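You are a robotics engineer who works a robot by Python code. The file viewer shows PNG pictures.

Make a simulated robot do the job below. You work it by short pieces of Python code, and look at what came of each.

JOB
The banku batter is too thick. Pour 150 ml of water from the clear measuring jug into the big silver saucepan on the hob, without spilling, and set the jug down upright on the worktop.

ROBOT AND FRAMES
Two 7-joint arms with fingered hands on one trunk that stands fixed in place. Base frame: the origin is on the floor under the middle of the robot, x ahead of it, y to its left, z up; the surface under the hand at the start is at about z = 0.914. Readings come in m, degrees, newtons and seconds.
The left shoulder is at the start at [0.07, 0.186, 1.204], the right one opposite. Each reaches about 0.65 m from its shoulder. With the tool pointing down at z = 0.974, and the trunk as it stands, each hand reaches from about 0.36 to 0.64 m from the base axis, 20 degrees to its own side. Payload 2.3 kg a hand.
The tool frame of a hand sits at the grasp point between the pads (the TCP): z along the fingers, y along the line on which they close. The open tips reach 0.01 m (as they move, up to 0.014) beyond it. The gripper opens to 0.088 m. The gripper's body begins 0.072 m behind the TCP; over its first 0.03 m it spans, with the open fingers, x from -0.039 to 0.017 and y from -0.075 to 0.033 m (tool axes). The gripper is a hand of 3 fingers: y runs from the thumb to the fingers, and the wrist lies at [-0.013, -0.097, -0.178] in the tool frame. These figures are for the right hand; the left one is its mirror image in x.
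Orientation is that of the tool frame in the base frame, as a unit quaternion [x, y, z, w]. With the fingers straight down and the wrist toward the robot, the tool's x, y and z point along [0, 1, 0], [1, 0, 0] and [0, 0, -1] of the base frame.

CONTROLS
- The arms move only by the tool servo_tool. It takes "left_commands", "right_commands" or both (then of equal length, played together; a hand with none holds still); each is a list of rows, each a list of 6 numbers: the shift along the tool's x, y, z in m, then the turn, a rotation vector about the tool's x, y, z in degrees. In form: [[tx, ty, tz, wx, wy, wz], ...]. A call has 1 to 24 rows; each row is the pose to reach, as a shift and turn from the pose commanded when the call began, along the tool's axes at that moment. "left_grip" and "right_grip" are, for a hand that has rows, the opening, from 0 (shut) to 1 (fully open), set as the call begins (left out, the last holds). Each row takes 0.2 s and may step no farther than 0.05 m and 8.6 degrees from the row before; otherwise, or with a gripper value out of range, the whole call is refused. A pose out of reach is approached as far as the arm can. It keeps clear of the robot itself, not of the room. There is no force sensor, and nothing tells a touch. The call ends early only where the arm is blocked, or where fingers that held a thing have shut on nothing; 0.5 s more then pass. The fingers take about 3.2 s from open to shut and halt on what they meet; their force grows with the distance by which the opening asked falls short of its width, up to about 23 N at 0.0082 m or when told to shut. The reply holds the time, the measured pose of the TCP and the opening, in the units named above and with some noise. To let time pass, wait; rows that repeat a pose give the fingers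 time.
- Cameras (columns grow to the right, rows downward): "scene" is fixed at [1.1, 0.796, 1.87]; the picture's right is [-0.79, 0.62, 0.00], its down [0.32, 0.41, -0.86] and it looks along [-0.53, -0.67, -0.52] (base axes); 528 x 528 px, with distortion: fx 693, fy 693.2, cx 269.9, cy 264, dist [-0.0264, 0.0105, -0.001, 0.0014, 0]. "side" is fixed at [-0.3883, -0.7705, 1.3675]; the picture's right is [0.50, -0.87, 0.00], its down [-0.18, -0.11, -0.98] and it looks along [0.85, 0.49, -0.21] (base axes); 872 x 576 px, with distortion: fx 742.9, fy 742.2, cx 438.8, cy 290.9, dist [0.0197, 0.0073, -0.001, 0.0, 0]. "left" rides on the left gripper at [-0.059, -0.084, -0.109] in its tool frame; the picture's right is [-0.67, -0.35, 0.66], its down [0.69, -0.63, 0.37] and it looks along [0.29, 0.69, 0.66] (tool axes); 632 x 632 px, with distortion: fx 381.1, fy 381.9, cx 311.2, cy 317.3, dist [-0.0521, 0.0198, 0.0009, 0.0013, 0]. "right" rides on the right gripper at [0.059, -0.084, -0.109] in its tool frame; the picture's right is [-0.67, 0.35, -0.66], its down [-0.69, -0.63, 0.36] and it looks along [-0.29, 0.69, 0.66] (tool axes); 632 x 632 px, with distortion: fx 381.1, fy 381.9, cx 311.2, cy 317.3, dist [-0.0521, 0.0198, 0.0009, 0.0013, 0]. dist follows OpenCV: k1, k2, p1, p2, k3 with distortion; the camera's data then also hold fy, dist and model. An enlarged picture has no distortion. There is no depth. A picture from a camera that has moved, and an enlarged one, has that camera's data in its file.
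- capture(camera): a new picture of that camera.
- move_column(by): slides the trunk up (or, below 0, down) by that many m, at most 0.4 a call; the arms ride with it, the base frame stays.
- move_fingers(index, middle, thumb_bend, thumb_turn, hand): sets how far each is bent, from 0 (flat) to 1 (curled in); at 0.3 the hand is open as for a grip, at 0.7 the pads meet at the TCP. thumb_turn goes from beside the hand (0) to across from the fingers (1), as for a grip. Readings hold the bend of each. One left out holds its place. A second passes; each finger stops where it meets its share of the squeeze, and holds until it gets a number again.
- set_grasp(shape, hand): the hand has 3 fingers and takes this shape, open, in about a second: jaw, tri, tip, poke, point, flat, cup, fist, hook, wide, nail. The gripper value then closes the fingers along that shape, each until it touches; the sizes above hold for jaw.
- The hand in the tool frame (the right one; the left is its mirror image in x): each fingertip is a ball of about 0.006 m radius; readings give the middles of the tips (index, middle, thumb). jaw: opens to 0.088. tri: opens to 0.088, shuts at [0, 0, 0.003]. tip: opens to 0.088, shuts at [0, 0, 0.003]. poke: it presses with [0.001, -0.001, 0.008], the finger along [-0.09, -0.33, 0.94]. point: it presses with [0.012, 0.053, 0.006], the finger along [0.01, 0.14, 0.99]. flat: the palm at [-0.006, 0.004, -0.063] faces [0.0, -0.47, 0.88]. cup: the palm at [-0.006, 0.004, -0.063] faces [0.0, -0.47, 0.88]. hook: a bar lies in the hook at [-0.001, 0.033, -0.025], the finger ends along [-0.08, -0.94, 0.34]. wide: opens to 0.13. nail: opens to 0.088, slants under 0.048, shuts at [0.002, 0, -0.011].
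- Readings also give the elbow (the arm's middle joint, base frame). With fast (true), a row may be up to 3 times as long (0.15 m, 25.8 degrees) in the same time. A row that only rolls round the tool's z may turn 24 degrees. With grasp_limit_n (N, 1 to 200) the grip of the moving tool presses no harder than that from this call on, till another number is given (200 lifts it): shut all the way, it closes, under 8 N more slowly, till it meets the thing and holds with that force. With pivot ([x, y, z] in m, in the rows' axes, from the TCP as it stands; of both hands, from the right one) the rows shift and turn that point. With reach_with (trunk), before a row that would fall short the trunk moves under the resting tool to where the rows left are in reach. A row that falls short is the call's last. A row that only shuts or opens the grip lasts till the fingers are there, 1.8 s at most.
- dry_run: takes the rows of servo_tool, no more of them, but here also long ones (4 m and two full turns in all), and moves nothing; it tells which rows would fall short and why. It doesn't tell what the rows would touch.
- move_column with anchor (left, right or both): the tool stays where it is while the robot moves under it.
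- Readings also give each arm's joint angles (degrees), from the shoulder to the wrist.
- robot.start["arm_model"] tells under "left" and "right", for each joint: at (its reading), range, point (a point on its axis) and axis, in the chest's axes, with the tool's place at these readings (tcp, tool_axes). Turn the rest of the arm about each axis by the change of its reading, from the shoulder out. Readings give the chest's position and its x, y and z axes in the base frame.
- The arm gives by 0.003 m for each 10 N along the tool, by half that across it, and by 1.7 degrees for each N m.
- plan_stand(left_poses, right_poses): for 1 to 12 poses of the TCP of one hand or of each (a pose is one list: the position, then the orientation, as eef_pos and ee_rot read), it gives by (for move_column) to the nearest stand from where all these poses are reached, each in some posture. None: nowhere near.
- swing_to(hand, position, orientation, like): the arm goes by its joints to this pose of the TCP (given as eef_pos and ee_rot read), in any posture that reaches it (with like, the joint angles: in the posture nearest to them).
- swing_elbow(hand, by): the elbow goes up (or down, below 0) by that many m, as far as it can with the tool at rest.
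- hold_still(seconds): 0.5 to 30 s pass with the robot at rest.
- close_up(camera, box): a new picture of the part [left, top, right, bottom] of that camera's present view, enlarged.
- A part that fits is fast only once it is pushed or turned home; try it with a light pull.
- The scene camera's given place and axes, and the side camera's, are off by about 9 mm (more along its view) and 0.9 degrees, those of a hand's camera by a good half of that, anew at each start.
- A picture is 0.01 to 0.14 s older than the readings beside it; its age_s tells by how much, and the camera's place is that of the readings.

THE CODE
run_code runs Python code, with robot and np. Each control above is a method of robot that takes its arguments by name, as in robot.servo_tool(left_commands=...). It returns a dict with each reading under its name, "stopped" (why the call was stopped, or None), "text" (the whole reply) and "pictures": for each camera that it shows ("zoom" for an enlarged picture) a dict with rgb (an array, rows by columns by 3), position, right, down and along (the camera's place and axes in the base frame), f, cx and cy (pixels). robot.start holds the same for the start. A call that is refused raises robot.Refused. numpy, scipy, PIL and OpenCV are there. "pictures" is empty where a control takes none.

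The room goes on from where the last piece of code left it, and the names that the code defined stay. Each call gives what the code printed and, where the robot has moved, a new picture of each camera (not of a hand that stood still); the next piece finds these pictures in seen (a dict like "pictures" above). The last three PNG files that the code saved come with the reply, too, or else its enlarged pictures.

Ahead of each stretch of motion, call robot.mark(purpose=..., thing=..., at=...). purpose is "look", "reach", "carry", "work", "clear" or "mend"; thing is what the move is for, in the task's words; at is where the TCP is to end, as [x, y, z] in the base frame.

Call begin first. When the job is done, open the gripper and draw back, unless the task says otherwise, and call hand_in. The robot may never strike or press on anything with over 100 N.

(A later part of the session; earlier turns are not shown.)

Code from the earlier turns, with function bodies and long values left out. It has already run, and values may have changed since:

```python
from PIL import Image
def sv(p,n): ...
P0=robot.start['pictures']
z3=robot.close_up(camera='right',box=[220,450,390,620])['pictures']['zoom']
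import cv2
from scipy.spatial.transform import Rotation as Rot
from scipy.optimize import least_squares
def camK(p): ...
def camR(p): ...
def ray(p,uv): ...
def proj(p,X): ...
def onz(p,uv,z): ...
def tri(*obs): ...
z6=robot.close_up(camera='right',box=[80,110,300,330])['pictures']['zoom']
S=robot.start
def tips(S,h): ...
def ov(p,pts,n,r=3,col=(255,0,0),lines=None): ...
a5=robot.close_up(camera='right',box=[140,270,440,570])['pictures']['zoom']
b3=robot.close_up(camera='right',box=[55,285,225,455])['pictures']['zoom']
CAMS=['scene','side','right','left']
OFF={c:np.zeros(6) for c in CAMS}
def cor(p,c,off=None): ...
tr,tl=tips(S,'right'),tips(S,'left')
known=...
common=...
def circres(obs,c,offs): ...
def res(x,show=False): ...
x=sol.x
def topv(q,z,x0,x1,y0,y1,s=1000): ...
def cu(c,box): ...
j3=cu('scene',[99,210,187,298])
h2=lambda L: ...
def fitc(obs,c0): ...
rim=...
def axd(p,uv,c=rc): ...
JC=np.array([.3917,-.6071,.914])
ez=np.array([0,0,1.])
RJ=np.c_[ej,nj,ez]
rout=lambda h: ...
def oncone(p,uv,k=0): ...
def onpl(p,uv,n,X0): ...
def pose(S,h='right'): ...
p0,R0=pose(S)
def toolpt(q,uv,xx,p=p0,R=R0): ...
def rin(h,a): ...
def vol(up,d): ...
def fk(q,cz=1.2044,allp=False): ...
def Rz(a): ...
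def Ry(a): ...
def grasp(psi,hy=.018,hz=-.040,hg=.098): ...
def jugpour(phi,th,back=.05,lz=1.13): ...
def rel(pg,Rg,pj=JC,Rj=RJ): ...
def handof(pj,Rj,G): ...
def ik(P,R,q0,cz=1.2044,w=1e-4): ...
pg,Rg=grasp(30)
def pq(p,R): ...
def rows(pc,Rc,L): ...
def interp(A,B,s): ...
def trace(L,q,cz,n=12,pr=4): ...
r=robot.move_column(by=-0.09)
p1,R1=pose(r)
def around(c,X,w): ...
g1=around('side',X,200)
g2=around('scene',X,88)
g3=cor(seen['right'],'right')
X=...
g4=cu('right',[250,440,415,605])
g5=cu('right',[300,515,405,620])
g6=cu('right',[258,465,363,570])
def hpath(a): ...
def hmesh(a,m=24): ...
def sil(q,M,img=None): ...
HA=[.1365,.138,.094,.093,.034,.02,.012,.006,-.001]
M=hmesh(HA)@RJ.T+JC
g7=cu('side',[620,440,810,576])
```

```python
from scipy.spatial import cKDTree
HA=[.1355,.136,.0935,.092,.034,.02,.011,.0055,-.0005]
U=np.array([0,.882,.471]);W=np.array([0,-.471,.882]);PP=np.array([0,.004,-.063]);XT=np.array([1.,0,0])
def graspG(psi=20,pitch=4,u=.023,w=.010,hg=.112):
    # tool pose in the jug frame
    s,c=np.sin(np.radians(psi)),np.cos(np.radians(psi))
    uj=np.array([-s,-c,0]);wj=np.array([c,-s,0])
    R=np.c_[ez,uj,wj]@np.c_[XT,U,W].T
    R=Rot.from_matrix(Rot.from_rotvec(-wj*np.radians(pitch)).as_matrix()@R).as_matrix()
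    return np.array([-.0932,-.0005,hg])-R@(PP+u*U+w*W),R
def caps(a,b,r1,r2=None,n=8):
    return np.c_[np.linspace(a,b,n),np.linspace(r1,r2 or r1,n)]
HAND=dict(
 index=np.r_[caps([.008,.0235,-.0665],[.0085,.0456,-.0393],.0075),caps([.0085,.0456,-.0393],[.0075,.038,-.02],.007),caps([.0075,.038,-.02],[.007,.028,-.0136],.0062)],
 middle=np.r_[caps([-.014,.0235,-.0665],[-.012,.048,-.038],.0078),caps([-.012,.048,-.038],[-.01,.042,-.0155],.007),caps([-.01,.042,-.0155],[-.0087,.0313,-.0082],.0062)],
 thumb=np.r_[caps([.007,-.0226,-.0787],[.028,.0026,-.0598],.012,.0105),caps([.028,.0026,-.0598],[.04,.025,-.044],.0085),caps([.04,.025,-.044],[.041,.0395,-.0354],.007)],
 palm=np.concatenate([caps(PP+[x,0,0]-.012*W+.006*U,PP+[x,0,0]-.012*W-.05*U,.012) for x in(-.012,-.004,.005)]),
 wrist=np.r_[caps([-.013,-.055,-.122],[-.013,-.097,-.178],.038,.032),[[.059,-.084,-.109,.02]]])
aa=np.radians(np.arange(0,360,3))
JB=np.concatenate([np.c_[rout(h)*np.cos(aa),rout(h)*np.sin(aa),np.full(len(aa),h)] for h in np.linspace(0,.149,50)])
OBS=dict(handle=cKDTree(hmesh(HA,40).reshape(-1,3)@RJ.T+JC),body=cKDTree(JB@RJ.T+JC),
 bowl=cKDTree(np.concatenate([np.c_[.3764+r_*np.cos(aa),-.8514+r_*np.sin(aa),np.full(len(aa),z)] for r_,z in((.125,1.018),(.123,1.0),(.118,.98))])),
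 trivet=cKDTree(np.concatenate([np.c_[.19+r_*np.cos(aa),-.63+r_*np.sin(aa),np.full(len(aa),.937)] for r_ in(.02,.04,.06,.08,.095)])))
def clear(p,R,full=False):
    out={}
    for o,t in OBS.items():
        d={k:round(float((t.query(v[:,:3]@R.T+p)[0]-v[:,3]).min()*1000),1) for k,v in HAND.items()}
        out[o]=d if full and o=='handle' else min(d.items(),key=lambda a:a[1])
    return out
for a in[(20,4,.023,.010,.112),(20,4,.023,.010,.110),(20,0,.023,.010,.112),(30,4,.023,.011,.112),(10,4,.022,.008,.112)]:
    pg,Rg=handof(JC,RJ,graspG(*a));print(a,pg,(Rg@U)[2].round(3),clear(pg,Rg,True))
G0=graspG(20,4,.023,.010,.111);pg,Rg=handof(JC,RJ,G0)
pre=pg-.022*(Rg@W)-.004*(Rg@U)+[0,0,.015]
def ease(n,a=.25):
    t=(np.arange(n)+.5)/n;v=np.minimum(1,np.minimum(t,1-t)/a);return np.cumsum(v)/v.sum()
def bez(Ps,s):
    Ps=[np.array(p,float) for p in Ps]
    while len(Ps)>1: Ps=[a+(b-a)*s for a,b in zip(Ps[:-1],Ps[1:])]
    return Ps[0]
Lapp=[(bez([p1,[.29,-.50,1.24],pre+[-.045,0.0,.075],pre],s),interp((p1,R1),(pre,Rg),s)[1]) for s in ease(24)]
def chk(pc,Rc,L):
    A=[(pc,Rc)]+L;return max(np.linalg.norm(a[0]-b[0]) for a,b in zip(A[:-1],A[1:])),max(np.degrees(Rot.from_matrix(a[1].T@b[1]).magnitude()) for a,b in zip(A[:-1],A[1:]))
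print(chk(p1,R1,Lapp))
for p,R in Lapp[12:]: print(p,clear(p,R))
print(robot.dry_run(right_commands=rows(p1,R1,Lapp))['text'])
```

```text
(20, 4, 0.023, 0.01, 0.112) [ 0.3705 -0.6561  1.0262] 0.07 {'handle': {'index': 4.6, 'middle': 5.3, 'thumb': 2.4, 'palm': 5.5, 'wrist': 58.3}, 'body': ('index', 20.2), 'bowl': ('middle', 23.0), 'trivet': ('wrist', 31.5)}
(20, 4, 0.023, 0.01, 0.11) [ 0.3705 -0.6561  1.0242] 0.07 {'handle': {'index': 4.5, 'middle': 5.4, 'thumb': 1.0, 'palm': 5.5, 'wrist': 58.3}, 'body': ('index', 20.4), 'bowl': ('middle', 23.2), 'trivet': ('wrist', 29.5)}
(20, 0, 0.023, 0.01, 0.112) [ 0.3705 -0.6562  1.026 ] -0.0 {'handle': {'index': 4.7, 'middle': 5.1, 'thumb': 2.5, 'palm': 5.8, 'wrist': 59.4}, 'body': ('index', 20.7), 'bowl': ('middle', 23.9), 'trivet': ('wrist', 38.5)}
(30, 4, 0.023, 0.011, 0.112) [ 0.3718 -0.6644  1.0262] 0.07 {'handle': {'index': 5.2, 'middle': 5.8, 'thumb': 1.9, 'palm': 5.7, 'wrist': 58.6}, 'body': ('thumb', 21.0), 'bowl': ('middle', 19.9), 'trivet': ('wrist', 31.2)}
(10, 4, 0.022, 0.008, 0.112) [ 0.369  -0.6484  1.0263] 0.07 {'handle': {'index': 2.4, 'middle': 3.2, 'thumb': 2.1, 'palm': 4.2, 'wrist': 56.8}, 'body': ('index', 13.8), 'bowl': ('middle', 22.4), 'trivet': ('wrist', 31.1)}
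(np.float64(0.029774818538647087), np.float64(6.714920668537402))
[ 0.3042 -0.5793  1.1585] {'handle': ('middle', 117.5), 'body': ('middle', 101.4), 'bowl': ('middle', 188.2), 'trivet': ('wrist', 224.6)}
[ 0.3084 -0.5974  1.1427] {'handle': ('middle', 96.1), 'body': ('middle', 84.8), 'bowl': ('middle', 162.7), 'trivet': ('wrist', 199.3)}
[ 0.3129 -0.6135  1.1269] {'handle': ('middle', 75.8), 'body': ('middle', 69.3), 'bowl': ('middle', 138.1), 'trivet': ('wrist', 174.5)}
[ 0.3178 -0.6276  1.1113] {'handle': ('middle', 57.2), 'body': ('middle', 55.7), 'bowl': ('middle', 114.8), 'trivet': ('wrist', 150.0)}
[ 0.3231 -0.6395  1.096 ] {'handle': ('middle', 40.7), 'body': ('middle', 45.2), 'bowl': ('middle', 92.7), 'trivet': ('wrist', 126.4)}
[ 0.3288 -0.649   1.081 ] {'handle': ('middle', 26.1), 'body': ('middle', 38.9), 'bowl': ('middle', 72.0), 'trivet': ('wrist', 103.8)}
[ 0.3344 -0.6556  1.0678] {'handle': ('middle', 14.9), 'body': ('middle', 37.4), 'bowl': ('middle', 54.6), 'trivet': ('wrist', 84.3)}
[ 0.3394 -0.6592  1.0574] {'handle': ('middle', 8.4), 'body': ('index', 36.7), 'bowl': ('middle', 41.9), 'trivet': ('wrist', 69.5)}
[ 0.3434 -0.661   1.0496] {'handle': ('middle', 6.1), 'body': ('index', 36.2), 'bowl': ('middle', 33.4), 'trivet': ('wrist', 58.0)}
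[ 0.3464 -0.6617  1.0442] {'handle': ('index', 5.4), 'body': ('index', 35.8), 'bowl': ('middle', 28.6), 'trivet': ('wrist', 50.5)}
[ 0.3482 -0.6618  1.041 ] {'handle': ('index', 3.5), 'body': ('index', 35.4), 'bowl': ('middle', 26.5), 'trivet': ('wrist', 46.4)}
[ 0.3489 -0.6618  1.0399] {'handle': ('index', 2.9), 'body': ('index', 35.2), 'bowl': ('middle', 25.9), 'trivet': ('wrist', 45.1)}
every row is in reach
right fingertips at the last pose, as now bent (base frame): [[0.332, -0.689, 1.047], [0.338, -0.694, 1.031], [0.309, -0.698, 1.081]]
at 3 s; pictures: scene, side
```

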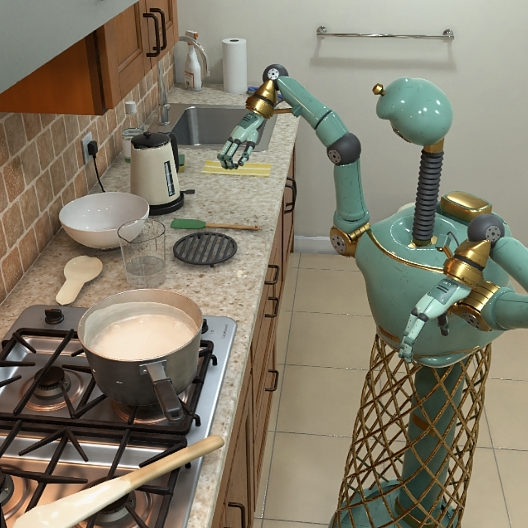

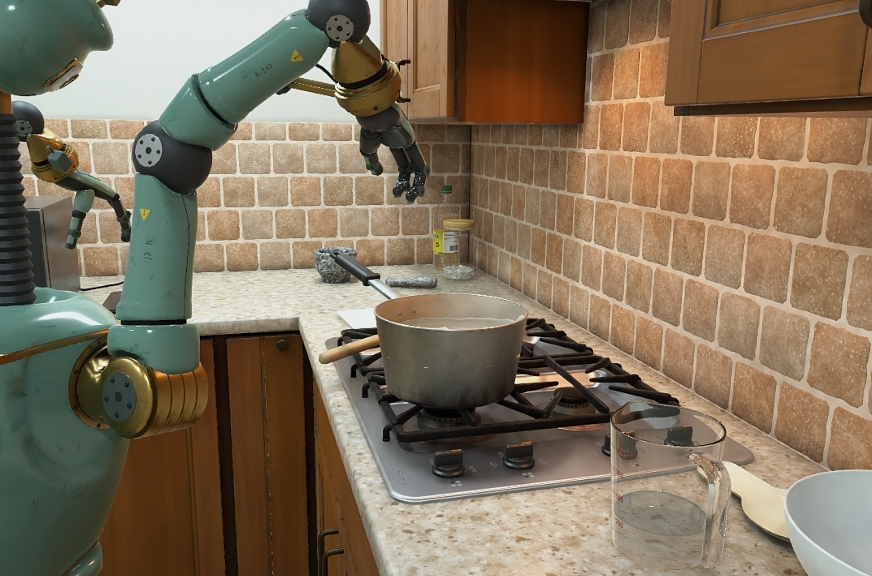

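```python
pre=pg-.022*(Rg@W)+.006*(Rg@U)+[0,0,.02]
Lapp=[(bez([p1,[.29,-.52,1.25],pre+[-.035,-.008,.085],pre],s),interp((p1,R1),(pre,Rg),s)[1]) for s in ease(22)]
cl=[min(v[1] for v in clear(p,R).values()) for p,R in Lapp];print(cl,chk(p1,R1,Lapp))
CMD=[p1,R1]
def brief(r):
    print({k:r[k] for k in('t','stopped','right_eef_pos','right_ee_rot','right_gripper_width','right_bend','right_fingertips','right_joint angles','right_elbow','chest position')})
    ex=[l for l in r['text'].split('\n') if not l.startswith(('t:','left_','right_','chest','trunk travel'))]
    if ex: print(ex)
def go(L,**k):
    global r
    r=robot.servo_tool(right_commands=rows(CMD[0],CMD[1],L),**k);CMD[:]=L[-1];brief(r)
    p,R=pose(r);print('err mm',np.round((p-CMD[0])*1000,1),'deg',np.round(np.degrees(Rot.from_matrix(R@CMD[1].T).as_rotvec()),2));return r
assert min(cl)>9
go(Lapp)
p2,R2=pose(r)
X=JC+RJ@[-.095,0,.115]
g1=around('side',X,145);g2=around('scene',X,88)
M=hmesh(HA)@RJ.T+JC
for q,n in((g1,'g1'),(g2,'g2')):
    qq=dict(q);qq['rgb']=sil(q,M);ov(qq,tips(r,'right'),n+'.png')
g3=cu('right',[150,170,450,470]);qq=dict(g3);qq['rgb']=sil(g3,M);ov(qq,tips(r,'right'),'g3.png')
```

```text
[315.1, 307.3, 294.4, 276.8, 254.8, 229.4, 205.6, 183.8, 163.9, 145.4, 127.6, 109.9, 92.5, 76.4, 62.0, 45.9, 32.2, 23.5, 19.2, 17.4, 14.7, 13.9] (np.float64(0.03419120732508197), np.float64(7.305243364672551))
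{'t': 8.7, 'stopped': None, 'right_eef_pos': [0.3522, -0.6721, 1.0447], 'right_ee_rot': [0.697, 0.002, 0.716, 0.04], 'right_gripper_width': 0.0397, 'right_bend': [0.59, 0.53, 0.79, 0.13], 'right_fingertips': [[0.0069, 0.0279, -0.0136], [-0.0087, 0.0313, -0.0082], [0.041, 0.0395, -0.0354]], 'right_joint angles': [150.3, 72.7, -44.9, 60.3, 129.7, -51.7, -69.4], 'right_elbow': [0.1095, -0.4081, 1.1489], 'chest position': [0.0023, -0.0024, 1.1137]}
["right joints allow a turn about the tool's z of: [40.0, -10.0]"]
err mm [-0.9 -1.2 -0.9] deg [0.18 0.24 0.02]
at 9 s; pictures: scene, right, side, g1.png, g2.png, g3.png
```

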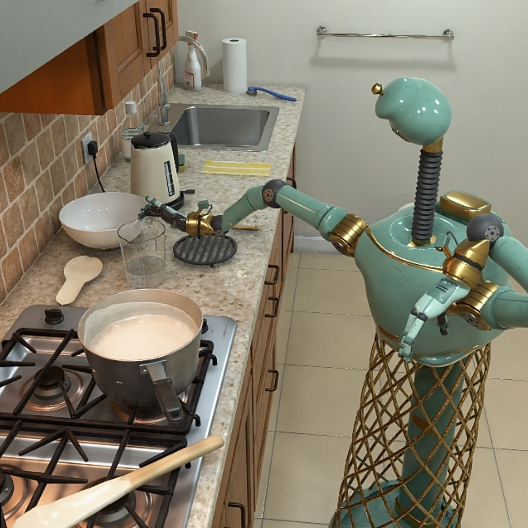

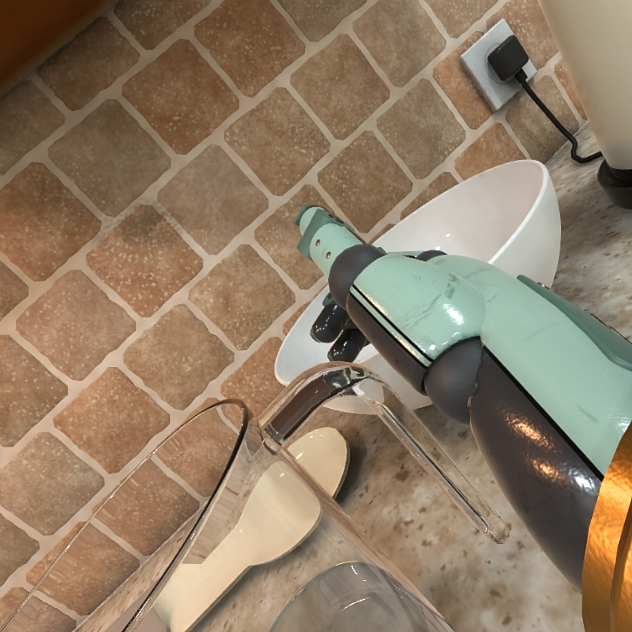

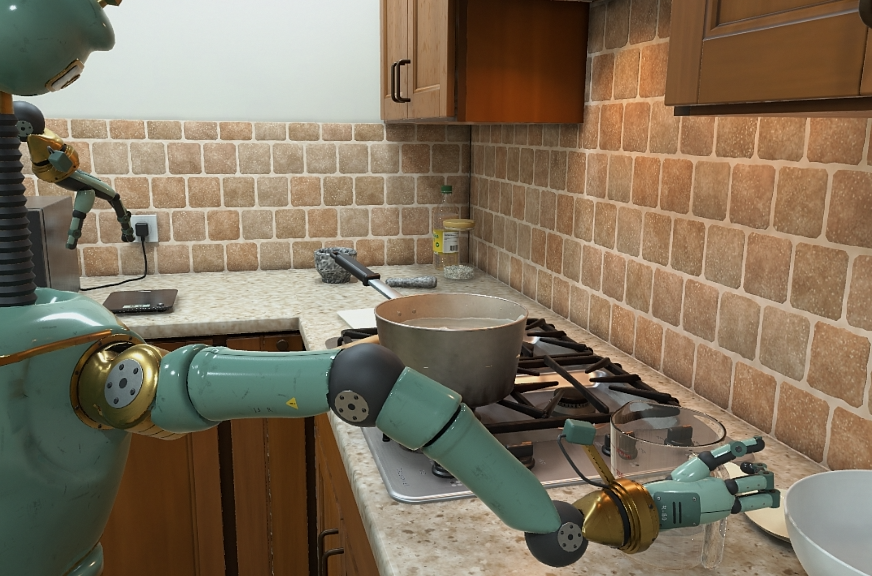

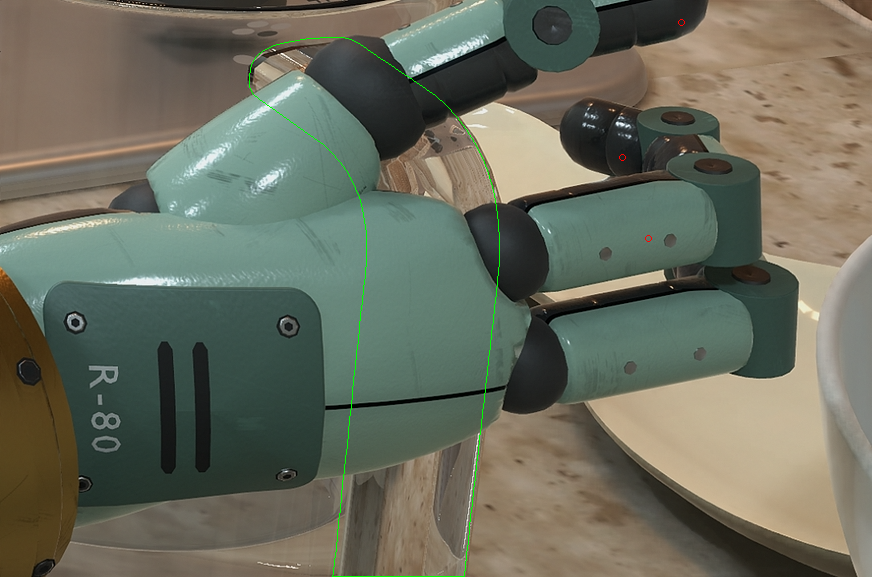

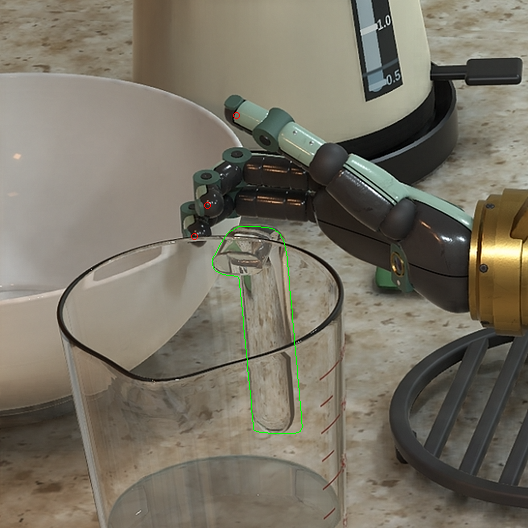

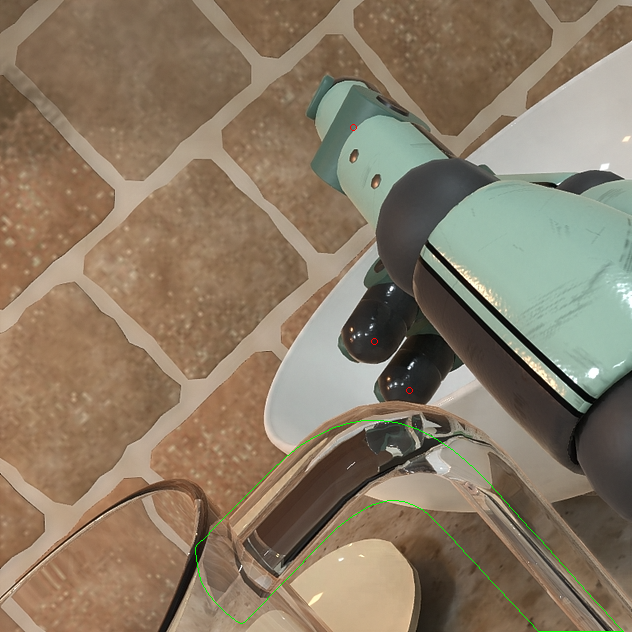

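```python
r2=r
m1=cu('side',[665,400,810,496]);m2=cu('right',[230,330,530,630]);m3=cu('right',[0,340,292,632])
m4,m5=g2,g3
sv(m1,'m1.png');sv(m2,'m2.png');sv(m3,'m3.png')
```

```text
at 9 s; pictures: m1.png, m2.png, m3.png
```

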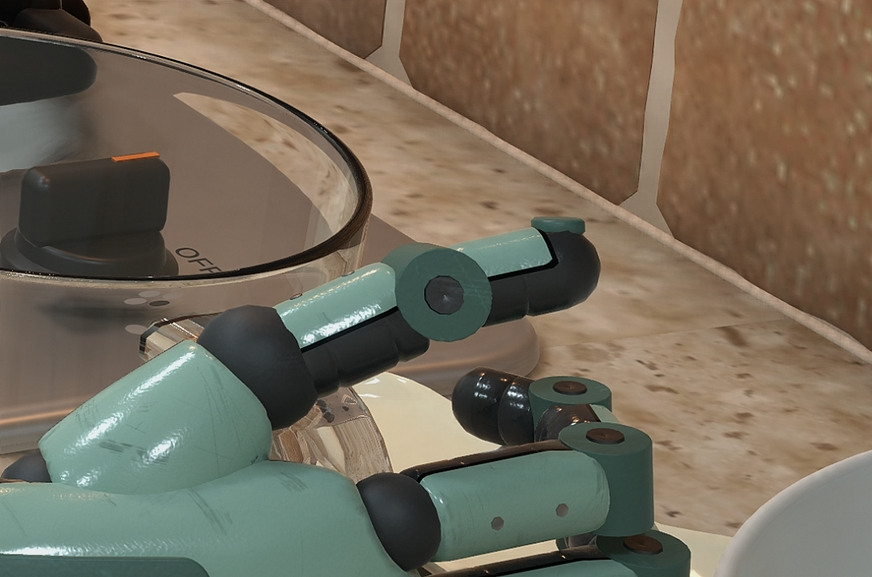

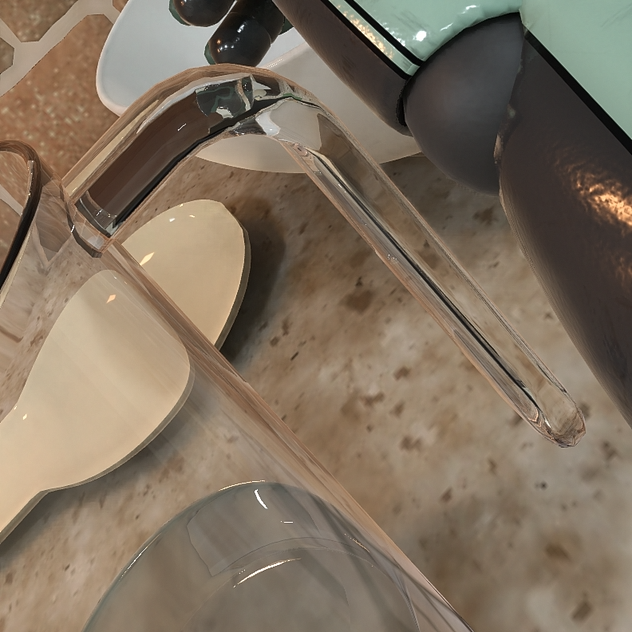

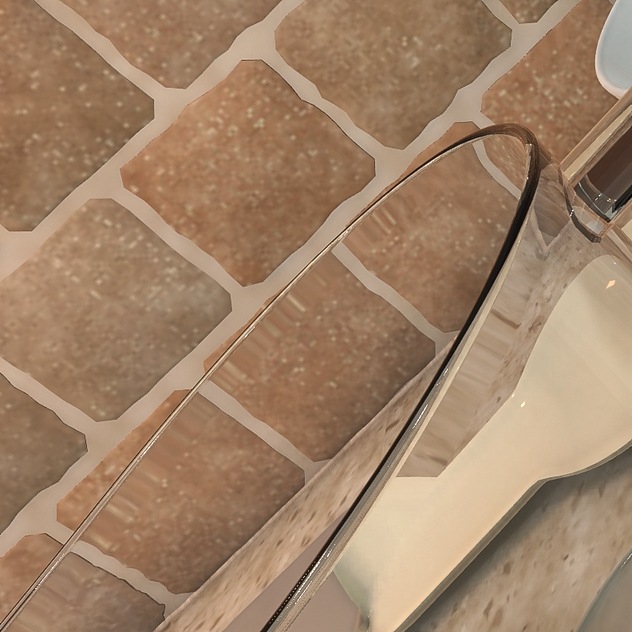

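```python
OFF1={c:OFF[c].copy() for c in CAMS}
def uncor(q,c,O=OFF1):
    o=O[c];R=Rot.from_rotvec(o[3:]).as_matrix()@camR(q);p=dict(q);p['right'],p['down'],p['along']=R;p['position']=q['position']-R.T@o[:3];return p
RAW={n:(uncor(globals()[n],c),c) for n,c in dict(m1='side',m2='right',m3='right',m4='scene',m5='right',j1='side',j2='side',j3='scene',j4='right',j5='side',g4='right',g5='right',g6='right',g7='side',k1='scene',k2='right').items()}
t2=tips(r2,'right')
known+=[(*RAW['m1'],t2[0],(486,402)),(*RAW['m1'],t2[2],(560,267)),(*RAW['m4'],t2[0],(208,207)),(*RAW['m4'],t2[1],(196,230)),(*RAW['m4'],t2[2],(237,110)),(*RAW['m5'],t2[0],(371,333)),(*RAW['m5'],t2[1],(408,381))]
jugrim=[(*RAW[n],u) for n,(_,u) in zip(('j1','j3','j4'),rim)]+[(*RAW['g4'],[(322,200),(318,260),(327,330),(350,395),(385,445),(430,472),(470,473),(510,448),(545,390),(559,320),(558,250),(545,190)]),
 (*RAW['m3'],[(100,503),(200,381),(300,275),(400,182),(460,141),(510,130),(533,160),(525,210),(490,287),(440,375),(380,472),(320,560),(270,625)])]
common.append([(*RAW['j2'],(678,530)),(*RAW['j3'],h2([(656,502)])[0]),(*RAW['g5'],(128,425)),(*RAW['m2'],(571,438))])
x0=np.r_[x,.326,-.674,.945]
sol=least_squares(res,x0,x_scale=.01);res(sol.x,True);x=sol.x
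for i,c in enumerate(CAMS): OFF[c]=x[6*i:6*i+6].copy();print(c,x[6*i:6*i+3],np.degrees(x[6*i+3:6*i+6]))
print('pan',x[24:28],'jug',x[28:32],sol.cost)
```

```text
k side [0.0001 0.    ]
k side [-0.0006 -0.0004]
k side [-0.0013 -0.0008]
k side [ 0.0001 -0.0008]
k scene [-0.0001 -0.0002]
k scene [ 0.0006 -0.0005]
k scene [ 0.0008 -0.001 ]
k scene [0.0002 0.0002]
k scene [-0.0007 -0.    ]
k scene [-0.0002  0.0003]
k right [-0.0006 -0.0017]
k right [-0.0004 -0.0018]
k right [-0.0002 -0.0022]
k left [0.0006 0.0002]
k left [ 0.     -0.0003]
k left [-0.0005 -0.0002]
k side [0.0024 0.0003]
k side [-0.0005  0.0004]
k scene [-0.0009 -0.0022]
k scene [-0.0014  0.0012]
k scene [-0.0007  0.001 ]
k right [0.0001 0.0001]
k right [-0.0001  0.0004]
0 side [ 0.3938 -0.3005  0.9215] [0.0003 0.0001]
0 scene [ 0.3938 -0.3005  0.9215] [ 0.0003 -0.0001]
0 right [ 0.3938 -0.3005  0.9215] [-0.     -0.0002]
1 side [ 0.3874 -0.2657  0.9216] [ 0.0001 -0.0002]
1 scene [ 0.3874 -0.2657  0.9216] [-0.0007 -0.    ]
1 right [ 0.3874 -0.2657  0.9216] [-0.0006  0.0002]
2 side [ 0.352  -0.3017  0.9216] [0.0006 0.    ]
2 scene [ 0.352  -0.3017  0.9216] [ 0.     -0.0002]
2 right [ 0.352  -0.3017  0.9216] [-0.0004 -0.0002]
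3 side [ 0.3906 -0.3458  0.9217] [ 0.0003 -0.0001]
3 right [ 0.3906 -0.3458  0.9217] [-0.0002 -0.    ]
4 side [ 0.4559 -0.422   0.9214] [ 0.0001 -0.    ]
4 right [ 0.4559 -0.422   0.9214] [-0.0001 -0.    ]
5 side [ 0.6348 -0.1073  1.0632] [ 0.0002 -0.0001]
5 right [ 0.6348 -0.1073  1.0632] [-0.0002 -0.    ]
6 side [ 0.6652 -0.1181  1.0624] [-0.0005  0.0002]
6 right [ 0.6652 -0.1181  1.0624] [0.0004 0.    ]
7 side [ 0.3251 -0.6756  0.9417] [-0.0006  0.001 ]
7 scene [ 0.3251 -0.6756  0.9417] [0.0015 0.0004]
7 right [ 0.3251 -0.6756  0.9417] [ 0.0007 -0.0005]
7 right [ 0.3251 -0.6756  0.9417] [-0.0007 -0.0008]
[-0.0004  0.0001 -0.0003  0.0005 -0.     -0.0004 -0.0014  0.0002 -0.0002
 -0.     -0.0004 -0.0006  0.0002 -0.0013 -0.0003  0.0005  0.0007  0.0005
  0.0001  0.0004  0.0002 -0.0003 -0.0002 -0.0002  0.0001  0.001  -0.0003
 -0.0007 -0.0008 -0.0001 -0.0001  0.0012  0.0023  0.0004  0.0003 -0.0004
 -0.0001 -0.0003 -0.      0.0005  0.0011  0.0002] [ 0.0004 -0.0004 -0.0006 -0.0007 -0.0004 -0.0003 -0.0002 -0.0005 -0.0005
 -0.0009 -0.0006 -0.0001 -0.0001 -0.0001 -0.      0.0012  0.001   0.0006
  0.0001 -0.0003  0.0001 -0.0001 -0.0004 -0.0003 -0.0001 -0.0007 -0.0005
  0.0001  0.0004  0.      0.0009 -0.0003 -0.0008 -0.0008 -0.0003 -0.0002
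 -0.0006 -0.0007 -0.0006 -0.0002 -0.0001 -0.0001 -0.0001  0.0002  0.0016
  0.0023  0.0023  0.0012  0.0005 -0.0005 -0.0013 -0.0004 -0.0007 -0.0005
 -0.001  -0.0011 -0.0009 -0.0013 -0.0012 -0.0003  0.0004  0.0005  0.0007
  0.0012]
scene [-0.0047 -0.0027 -0.0111] [0.416  0.5847 0.2055]
side [-0.0044 -0.0031 -0.0025] [-0.1219  0.276  -0.5256]
right [ 0.004  -0.0033 -0.0007] [ 0.4242  0.1522 -0.3035]
left [ 0.0004 -0.0018  0.0051] [0.0667 0.0521 0.0393]
pan [ 0.6114 -0.2193  1.0894  0.1203] jug [ 0.3912 -0.6089  1.0587  0.0588] 63.564716773502916
at 9 s; pictures: none, as the robot has not moved
```

```python
Q=[robot.capture(camera='right') for i in range(8)]
print([k for k in Q[0]])
for q in Q:
    p=q['pictures']['right'];print(q.get('right_eef_pos'),q.get('right_ee_rot'),p['position'],p['along'],p['right'])
for n in('m2','m3','m5','g4','g5','g6','j4','k2'): print(n,RAW[n][0]['position'],RAW[n][0]['along'])
for p in(P0['right'],z3,z6,a5,b3): print(p['position'],p['along'])
```

```text
['stopped', 'text', 'taken', 'pictures']
None None [ 0.2461 -0.579   1.0945] [ 0.6278 -0.746  -0.2224] [-0.6559 -0.353  -0.6671]
None None [ 0.2461 -0.579   1.0945] [ 0.6278 -0.746  -0.2224] [-0.6559 -0.353  -0.6671]
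None None [ 0.2461 -0.579   1.0945] [ 0.6278 -0.746  -0.2224] [-0.6559 -0.353  -0.6671]
None None [ 0.2461 -0.579   1.0945] [ 0.6278 -0.746  -0.2224] [-0.6559 -0.353  -0.6671]
None None [ 0.2461 -0.579   1.0945] [ 0.6278 -0.746  -0.2224] [-0.6559 -0.353  -0.6671]
None None [ 0.2461 -0.579   1.0945] [ 0.6278 -0.746  -0.2224] [-0.6559 -0.353  -0.6671]
None None [ 0.2461 -0.579   1.0945] [ 0.6278 -0.746  -0.2224] [-0.6559 -0.353  -0.6671]
None None [ 0.2461 -0.579   1.0945] [ 0.6278 -0.746  -0.2224] [-0.6559 -0.353  -0.6671]
m2 [ 0.2461 -0.579   1.0945] [ 0.6278 -0.746  -0.2224]
m3 [ 0.2461 -0.579   1.0945] [ 0.6278 -0.746  -0.2224]
m5 [ 0.2461 -0.579   1.0945] [ 0.6278 -0.746  -0.2224]
g4 [ 0.1878 -0.2706  1.3976] [ 0.6948 -0.2841 -0.6608]
g5 [ 0.1878 -0.2706  1.3976] [ 0.6948 -0.2841 -0.6608]
g6 [ 0.1878 -0.2706  1.3976] [ 0.6948 -0.2841 -0.6608]
j4 [ 0.1863 -0.2708  1.4877] [ 0.695  -0.2851 -0.6601]
k2 [ 0.1863 -0.2708  1.4877] [ 0.695  -0.2851 -0.6601]
[ 0.1863 -0.2708  1.4877] [ 0.695  -0.2851 -0.6601]
[ 0.1863 -0.2708  1.4877] [ 0.695  -0.2851 -0.6601]
[ 0.1863 -0.2708  1.4877] [ 0.695  -0.2851 -0.6601]
[ 0.1863 -0.2708  1.4877] [ 0.695  -0.2851 -0.6601]
[ 0.1863 -0.2708  1.4877] [ 0.695  -0.2851 -0.6601]
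at 9 s; pictures: none, as the robot has not moved
```

```python
for (p,R),cam in(((p0,R0),P0['right']),((p1,R1),RAW['g4'][0]),((p2,R2),RAW['m2'][0])):
    print(R.T@(cam['position']-p),(camR(cam)@R).ravel())
pl,Rl=pose(S,'left');print(Rl.T@(P0['left']['position']-pl))
CM_R=Rot.from_matrix([R.T@camR(cam).T for R,cam in((R0,P0['right']),(R1,RAW['g4'][0]),(R2,RAW['m2'][0]))]).mean().as_matrix()
CM_p=np.array([.059,-.084,-.109])
def campose(cam):
    R=Rot.from_matrix(camR(cam).T@CM_R.T).as_matrix();return cam['position']-R@CM_p,R
for cam,p in((P0['right'],p0),(RAW['g4'][0],p1),(RAW['m2'][0],p2)): print(campose(cam)[0],p)
def tipsc(r,cam):
    p,R=campose(cam);return p+np.array(r['right_fingertips'])@R.T
trn=tipsc(S,P0['right']);t2n=tipsc(r2,RAW['m2'][0])
def sub(X):
    for a,b in list(zip(tr,trn))+list(zip(t2,t2n)):
        if np.allclose(X,a,atol=1e-9): return b
    return X
known=[(p,c,sub(X),uv) for p,c,X,uv in known]
sol=least_squares(res,x,x_scale=.01);res(sol.x,True);x=sol.x
for i,c in enumerate(CAMS): OFF[c]=x[6*i:6*i+6].copy();print(c,x[6*i:6*i+3],np.degrees(x[6*i+3:6*i+6]))
print('pan',x[24:28],'jug',x[28:32],sol.cost)
```

```text
[ 0.056  -0.0846 -0.1098] [-0.6688  0.3496 -0.6561 -0.6871 -0.6279  0.3657 -0.2841  0.6954  0.6601]
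[ 0.0577 -0.084  -0.1092] [-0.6697  0.3498 -0.655  -0.6869 -0.627   0.3675 -0.2822  0.6961  0.6602]
[ 0.058  -0.0841 -0.1094] [-0.6703  0.3485 -0.655  -0.6861 -0.6274  0.3683 -0.2826  0.6964  0.6598]
[-0.0602 -0.0853 -0.1077]
[ 0.2701 -0.3301  1.3787] [ 0.2708 -0.3269  1.3779]
[ 0.2716 -0.3298  1.2885] [ 0.2716 -0.3286  1.2884]
[ 0.3518 -0.6721  1.0437] [ 0.3522 -0.6721  1.0447]
k side [ 0.0012 -0.0008]
k side [ 0.0005 -0.0014]
k side [-0.0004 -0.0015]
k side [-0.0005  0.0008]
k scene [-0.0003 -0.0014]
k scene [ 0.0004 -0.0017]
k scene [ 0.0002 -0.002 ]
k scene [0.0002 0.0005]
k scene [-0.0006  0.0003]
k scene [-0.0006  0.0009]
k right [ 0.0008 -0.    ]
k right [ 0.0011 -0.0001]
k right [ 0.0013 -0.0001]
k left [0.0006 0.0002]
k left [ 0.     -0.0003]
k left [-0.0005 -0.0002]
k side [0.0016 0.0001]
k side [-0.0013  0.0003]
k scene [-0.0003 -0.0021]
k scene [-0.0008  0.0012]
k scene [0.     0.0012]
k right [-0.     -0.0001]
k right [-0.0002  0.0002]
0 side [ 0.3939 -0.3002  0.9207] [0.0002 0.0002]
0 scene [ 0.3939 -0.3002  0.9207] [ 0.0002 -0.0001]
0 right [ 0.3939 -0.3002  0.9207] [-0.     -0.0002]
1 side [ 0.3874 -0.2653  0.921 ] [-0.     -0.0002]
1 scene [ 0.3874 -0.2653  0.921 ] [-0.0008 -0.0001]
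1 right [ 0.3874 -0.2653  0.921 ] [-0.0006  0.0002]
2 side [ 0.352  -0.3013  0.921 ] [0.0005 0.0001]
2 scene [ 0.352  -0.3013  0.921 ] [-0.0001 -0.0002]
2 right [ 0.352  -0.3013  0.921 ] [-0.0005 -0.0002]
3 side [ 0.3906 -0.3456  0.921 ] [ 0.0002 -0.0001]
3 right [ 0.3906 -0.3456  0.921 ] [-0.0002 -0.    ]
4 side [ 0.456  -0.4219  0.9203] [ 0.0001 -0.    ]
4 right [ 0.456  -0.4219  0.9203] [-0.0001 -0.    ]
5 side [ 0.6361 -0.1069  1.0625] [ 0.0003 -0.0001]
5 right [ 0.6361 -0.1069  1.0625] [-0.0002 -0.    ]
6 side [ 0.6666 -0.1177  1.0616] [-0.0004  0.0002]
6 right [ 0.6666 -0.1177  1.0616] [0.0003 0.    ]
7 side [ 0.325  -0.6758  0.9405] [-0.0007  0.0009]
7 scene [ 0.325  -0.6758  0.9405] [0.0013 0.0005]
7 right [ 0.325  -0.6758  0.9405] [ 0.0007 -0.0006]
7 right [ 0.325  -0.6758  0.9405] [-0.0005 -0.0009]
[-0.0004  0.0004 -0.0001  0.0005 -0.0001 -0.0006 -0.0012  0.0007  0.0002
  0.0001 -0.0004 -0.0008  0.0001 -0.0015 -0.0004  0.0006  0.0009  0.0008
  0.0004  0.0004 -0.     -0.0005 -0.0002 -0.0001  0.0003  0.0011 -0.0002
 -0.0008 -0.0011 -0.0004 -0.0003  0.0012  0.0024  0.0006  0.0004 -0.0004
 -0.0002 -0.0005 -0.0002  0.0005  0.0012  0.0004] [ 0.0002 -0.0003 -0.0004 -0.0004 -0.0001 -0.0001 -0.     -0.0003 -0.0004
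 -0.0009 -0.0005 -0.     -0.      0.      0.      0.001   0.0008  0.0005
  0.     -0.0004 -0.     -0.0003 -0.0007 -0.0005 -0.0002 -0.0006 -0.0003
  0.0003  0.0006 -0.0002  0.0008 -0.0003 -0.0009 -0.0009 -0.0003 -0.0002
 -0.0004 -0.0005 -0.0004  0.0001  0.0002  0.0002  0.0001  0.0004  0.0016
  0.0022  0.0022  0.0012  0.0005 -0.0006 -0.0014 -0.0007 -0.0009 -0.0007
 -0.001  -0.001  -0.0005 -0.0011 -0.0012 -0.0005  0.0001  0.0001  0.0002
  0.0006]
scene [-0.0089 -0.0032 -0.0157] [0.3936 0.7413 0.0707]
side [-0.0031 -0.0035 -0.0032] [-0.1654  0.2351 -0.3398]
right [ 0.0054 -0.0025 -0.0005] [ 0.4594 -0.0025 -0.1808]
left [ 0.0004 -0.0018  0.0051] [0.0667 0.0521 0.0393]
pan [ 0.6124 -0.2193  1.0886  0.1206] jug [ 0.3912 -0.6096  1.0575  0.0588] 64.94409611123953
at 9 s; pictures: none, as the robot has not moved
```

```python
C=lambda n:cor(*RAW[n])
JC=np.array([x[28],x[29],x[30]-.147]);PAN=x[24:27].copy()
edge=dict(m2=[(80,163),(130,106),(170,75),(225,64),(275,73),(320,102),(400,190),(480,287),(560,383),(530,428),(450,335),(380,257),(305,172),(125,228),(170,185)],
 g5=[(200,387),(300,402),(400,422),(180,463),(300,492),(400,513),(470,497),(506,420),(492,330),(405,330),(418,390)],
 g7=[(382,480),(392,350),(405,220),(400,155),(370,118),(335,92),(468,500),(483,360),(503,220),(495,150),(460,97),(420,68)])
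def hres(a,show=False):
    R=Rz(a[9]);M=hmesh(a[:9],32)@R.T+JC;out=[]
    for n,L in edge.items():
        q=C(n);Uv=proj(q,M.reshape(-1,3)).reshape(*M.shape[:2],2).astype('float32');sc=np.linalg.norm(M.mean((0,1))-q['position'])/q['f']
        H=[cv2.convexHull(Uv[i:i+2].reshape(-1,2)) for i in range(len(Uv)-1)]
        out+=[max(cv2.pointPolygonTest(h,(float(u),float(v)),True) for h in H)*sc*1000 for u,v in L]
    return np.r_[out,(a[4]-.034)*1e3,a[8]*3e3]
sc_=np.array([.001]*9+[.5]);a0=np.r_[HA,45]
s=least_squares(lambda d:hres(a0+(d-10)*sc_),np.full(10,10.),diff_step=1e-2);a=a0+(s.x-10)*sc_;print(a,np.round(s.fun,1))
HA=list(a[:9]);JAZ=a[9];RJ=Rz(JAZ);ej,nj=RJ[:,0],RJ[:,1]
print('spout',RJ.T@(tri((C('j1'),(208,68)),(C('j3'),h2([(405,401)])[0]),(C('g4'),(398,39)))[0]-JC))
M=hmesh(HA,40)@RJ.T+JC
Image.fromarray(sil(C('m2'),M)).save('o1.png')
OBS['handle']=cKDTree(M.reshape(-1,3));OBS['body']=cKDTree(JB@RJ.T+JC)
pc,Rc=campose(RAW['m2'][0]);print('now',clear(pc,Rc,True))
for a in[(20,4,.023,.009,.112),(20,4,.022,.008,.111),(20,4,.021,.007,.112),(20,4,.019,.006,.113),(20,4,.017,.006,.114)]:
    p,R=handof(JC,RJ,graspG(*a));print(a,p,clear(p,R,True))
```

```text
[ 0.1358  0.1342  0.096   0.0928  0.0341  0.0166  0.0111  0.0051  0.
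 45.4584] [ 0.4 -1.2 -1.1 -0.2 -0.9 -1.2 -1.6 -1.1 -0.7  1.1  1.5  1.5  1.6  0.4
  0.2 -0.7 -1.6 -1.2  1.6  0.9  1.2  0.   1.   0.5  0.4  0.4  0.3 -0.9
 -1.4 -1.1  0.  -0.3  0.1  0.7 -0.   0.5  0.6  0.7  0.1  0. ]
spout [ 0.0719 -0.0014  0.1478]
now {'handle': {'index': 12.0, 'middle': 14.3, 'thumb': 27.1, 'palm': 23.9, 'wrist': 63.3}, 'body': ('index', 39.3), 'bowl': ('middle', 19.0), 'trivet': ('wrist', 49.3)}
(20, 4, 0.023, 0.009, 0.112) [ 0.3713 -0.6584  1.0227] {'handle': {'index': 1.7, 'middle': 2.9, 'thumb': 1.0, 'palm': 3.1, 'wrist': 57.5}, 'body': ('index', 19.4), 'bowl': ('middle', 20.7), 'trivet': ('wrist', 27.9)}
(20, 4, 0.022, 0.008, 0.111) [ 0.3726 -0.6589  1.0218] {'handle': {'index': 1.2, 'middle': 2.4, 'thumb': -0.6, 'palm': 1.7, 'wrist': 56.2}, 'body': ('index', 19.3), 'bowl': ('middle', 20.2), 'trivet': ('wrist', 27.0)}
(20, 4, 0.021, 0.007, 0.112) [ 0.3739 -0.6593  1.0228] {'handle': {'index': 0.6, 'middle': 1.8, 'thumb': -0.5, 'palm': 0.4, 'wrist': 55.0}, 'body': ('index', 19.2), 'bowl': ('middle', 19.1), 'trivet': ('wrist', 28.0)}
(20, 4, 0.019, 0.006, 0.113) [ 0.3757 -0.6607  1.024 ] {'handle': {'index': 0.6, 'middle': 1.6, 'thumb': -0.9, 'palm': -1.4, 'wrist': 52.8}, 'body': ('index', 19.7), 'bowl': ('middle', 17.0), 'trivet': ('wrist', 29.0)}
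(20, 4, 0.017, 0.006, 0.114) [ 0.3766 -0.6625  1.0251] {'handle': {'index': 1.5, 'middle': 2.3, 'thumb': -1.5, 'palm': -2.1, 'wrist': 50.9}, 'body': ('index', 21.0), 'bowl': ('middle', 14.9), 'trivet': ('wrist', 30.1)}
at 9 s; pictures: o1.png
```

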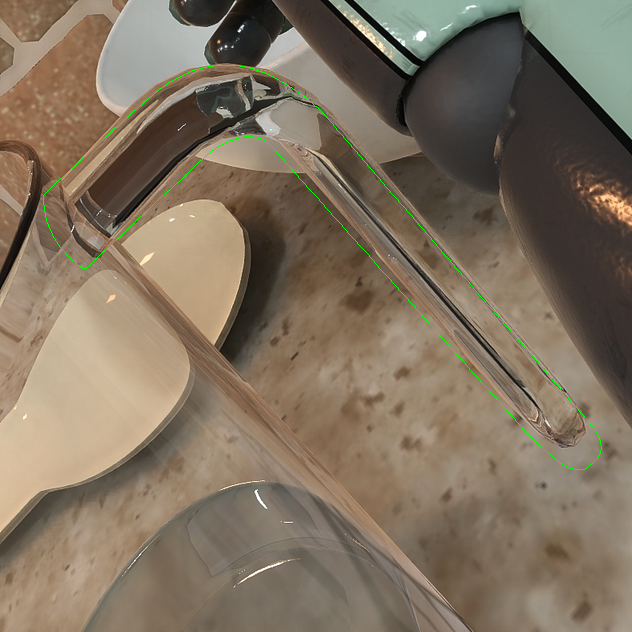

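```python
CMD[:]=pc,Rc
G0=graspG(20,4,.022,.0095,.112);pg,Rg=handof(JC,RJ,G0)
mid=pg-.010*(Rg@W)+.004*(Rg@U)+[0,0,.004]
L=[(bez([pc,mid,pg],s),interp((pc,Rc),(pg,Rg),s)[1]) for s in ease(6,.4)]
print([clear(p,R)['handle'] for p,R in L])
robot.mark(purpose='reach',thing='clear measuring jug',at=[float(v) for v in pg])
go(L)
def look3():
    global g1,g2,g3
    p,R=pose(r);X=p+R@[0,.015,-.045]
    g1=around('side',X,170);g2=around('scene',X,88);g3=cu('right',[220,180,520,480])
    sv(g1,'g1.png');sv(g2,'g2.png');sv(g3,'g3.png')
look3()
```

```text
[('index', 11.0), ('index', 9.5), ('index', 10.6), ('thumb', 5.0), ('thumb', 1.9), ('thumb', 1.0)]
{'t': 10.4, 'stopped': None, 'right_eef_pos': [0.371, -0.6591, 1.0232], 'right_ee_rot': [0.694, 0.006, 0.719, 0.04], 'right_gripper_width': 0.0397, 'right_bend': [0.59, 0.53, 0.79, 0.13], 'right_fingertips': [[0.0069, 0.0279, -0.0136], [-0.0087, 0.0313, -0.0082], [0.041, 0.0395, -0.0354]], 'right_joint angles': [145.6, 78.8, -29.2, 59.4, 126.4, -48.7, -79.0], 'right_elbow': [0.1046, -0.4129, 1.1306], 'chest position': [0.0022, -0.0025, 1.1137]}
["right joints allow a turn about the tool's z of: [30.0, 0.0]"]
err mm [-0.3  0.4  0.4] deg [-0.16 -0.22 -0.11]
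at 10 s; pictures: scene, right, side, g1.png, g2.png, g3.png
```

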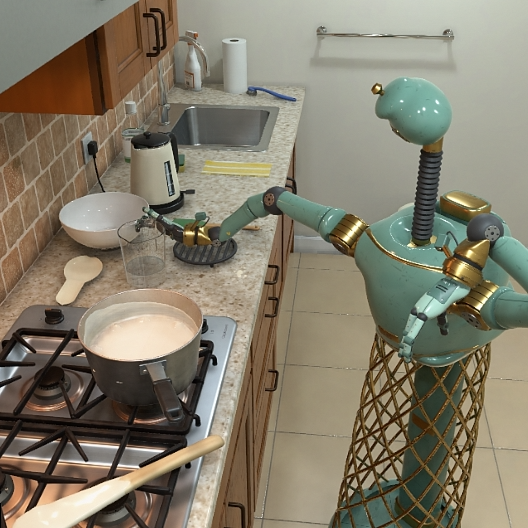

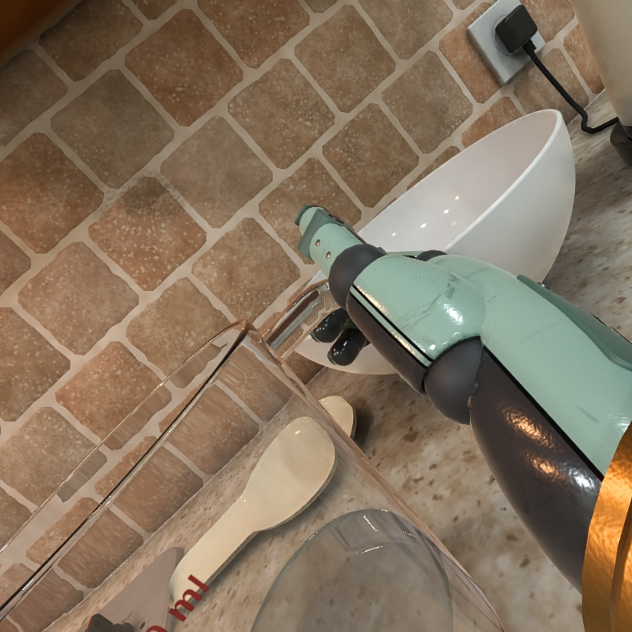

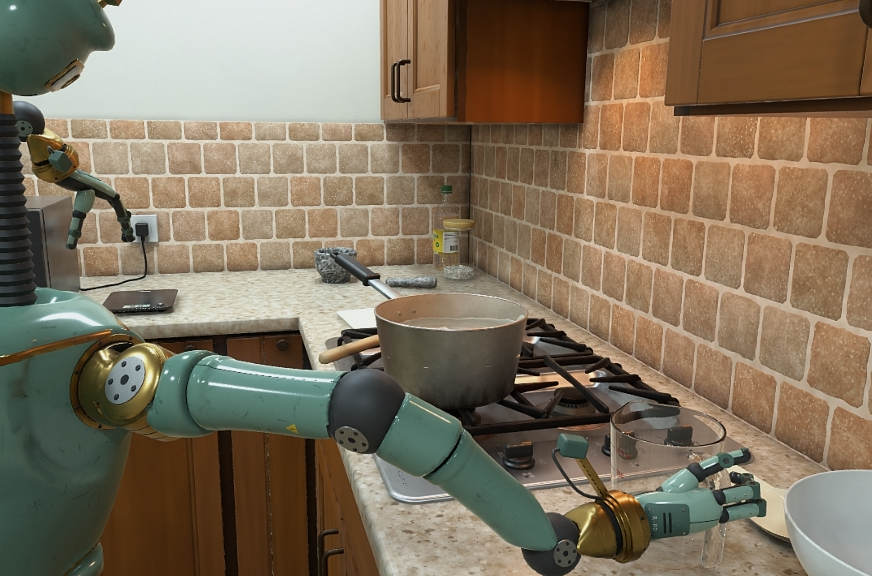

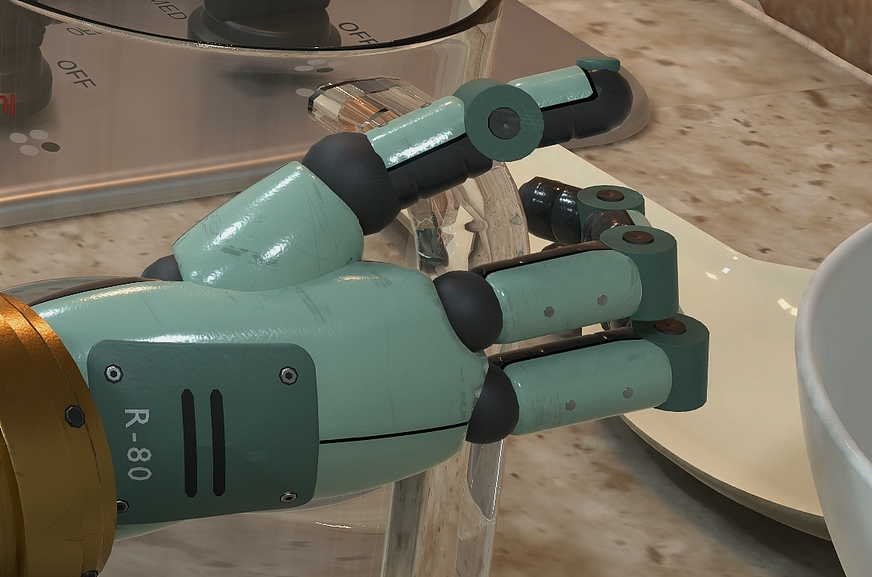

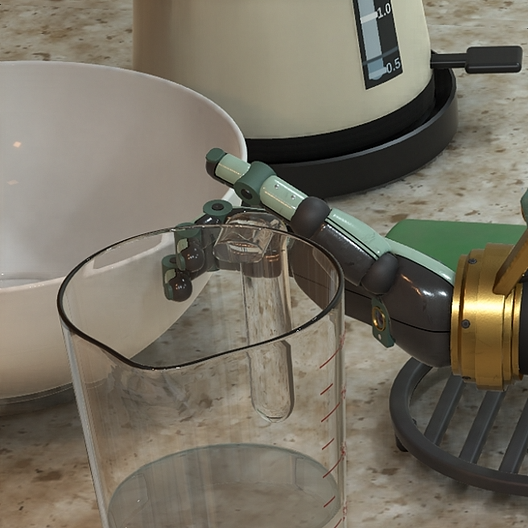

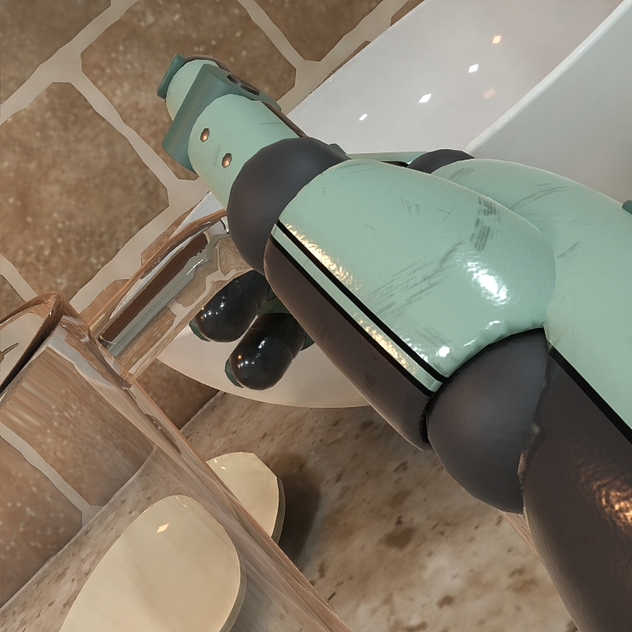

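```python
REF_HAND=seen['right']
go([tuple(CMD)],right_grip=.55)
look3()
```

```text
{'t': 11.7, 'stopped': None, 'right_eef_pos': [0.371, -0.6598, 1.0249], 'right_ee_rot': [0.694, 0.007, 0.719, 0.04], 'right_gripper_width': 0.0215, 'right_bend': [0.8, 0.78, 0.77, 0.13], 'right_fingertips': [[0.0052, 0.0116, -0.0273], [-0.0092, 0.0115, -0.0226], [0.0368, 0.044, -0.0351]], 'right_joint angles': [145.6, 78.7, -29.3, 59.3, 126.3, -48.6, -78.8], 'right_elbow': [0.1046, -0.4129, 1.1306], 'chest position': [0.0024, -0.0018, 1.1145]}
["right joints allow a turn about the tool's z of: [30.0, 0.0]"]
err mm [-0.3 -0.3  2.1] deg [-0.24 -0.22 -0.03]
at 12 s; pictures: scene, right, side, g1.png, g2.png, g3.png
```

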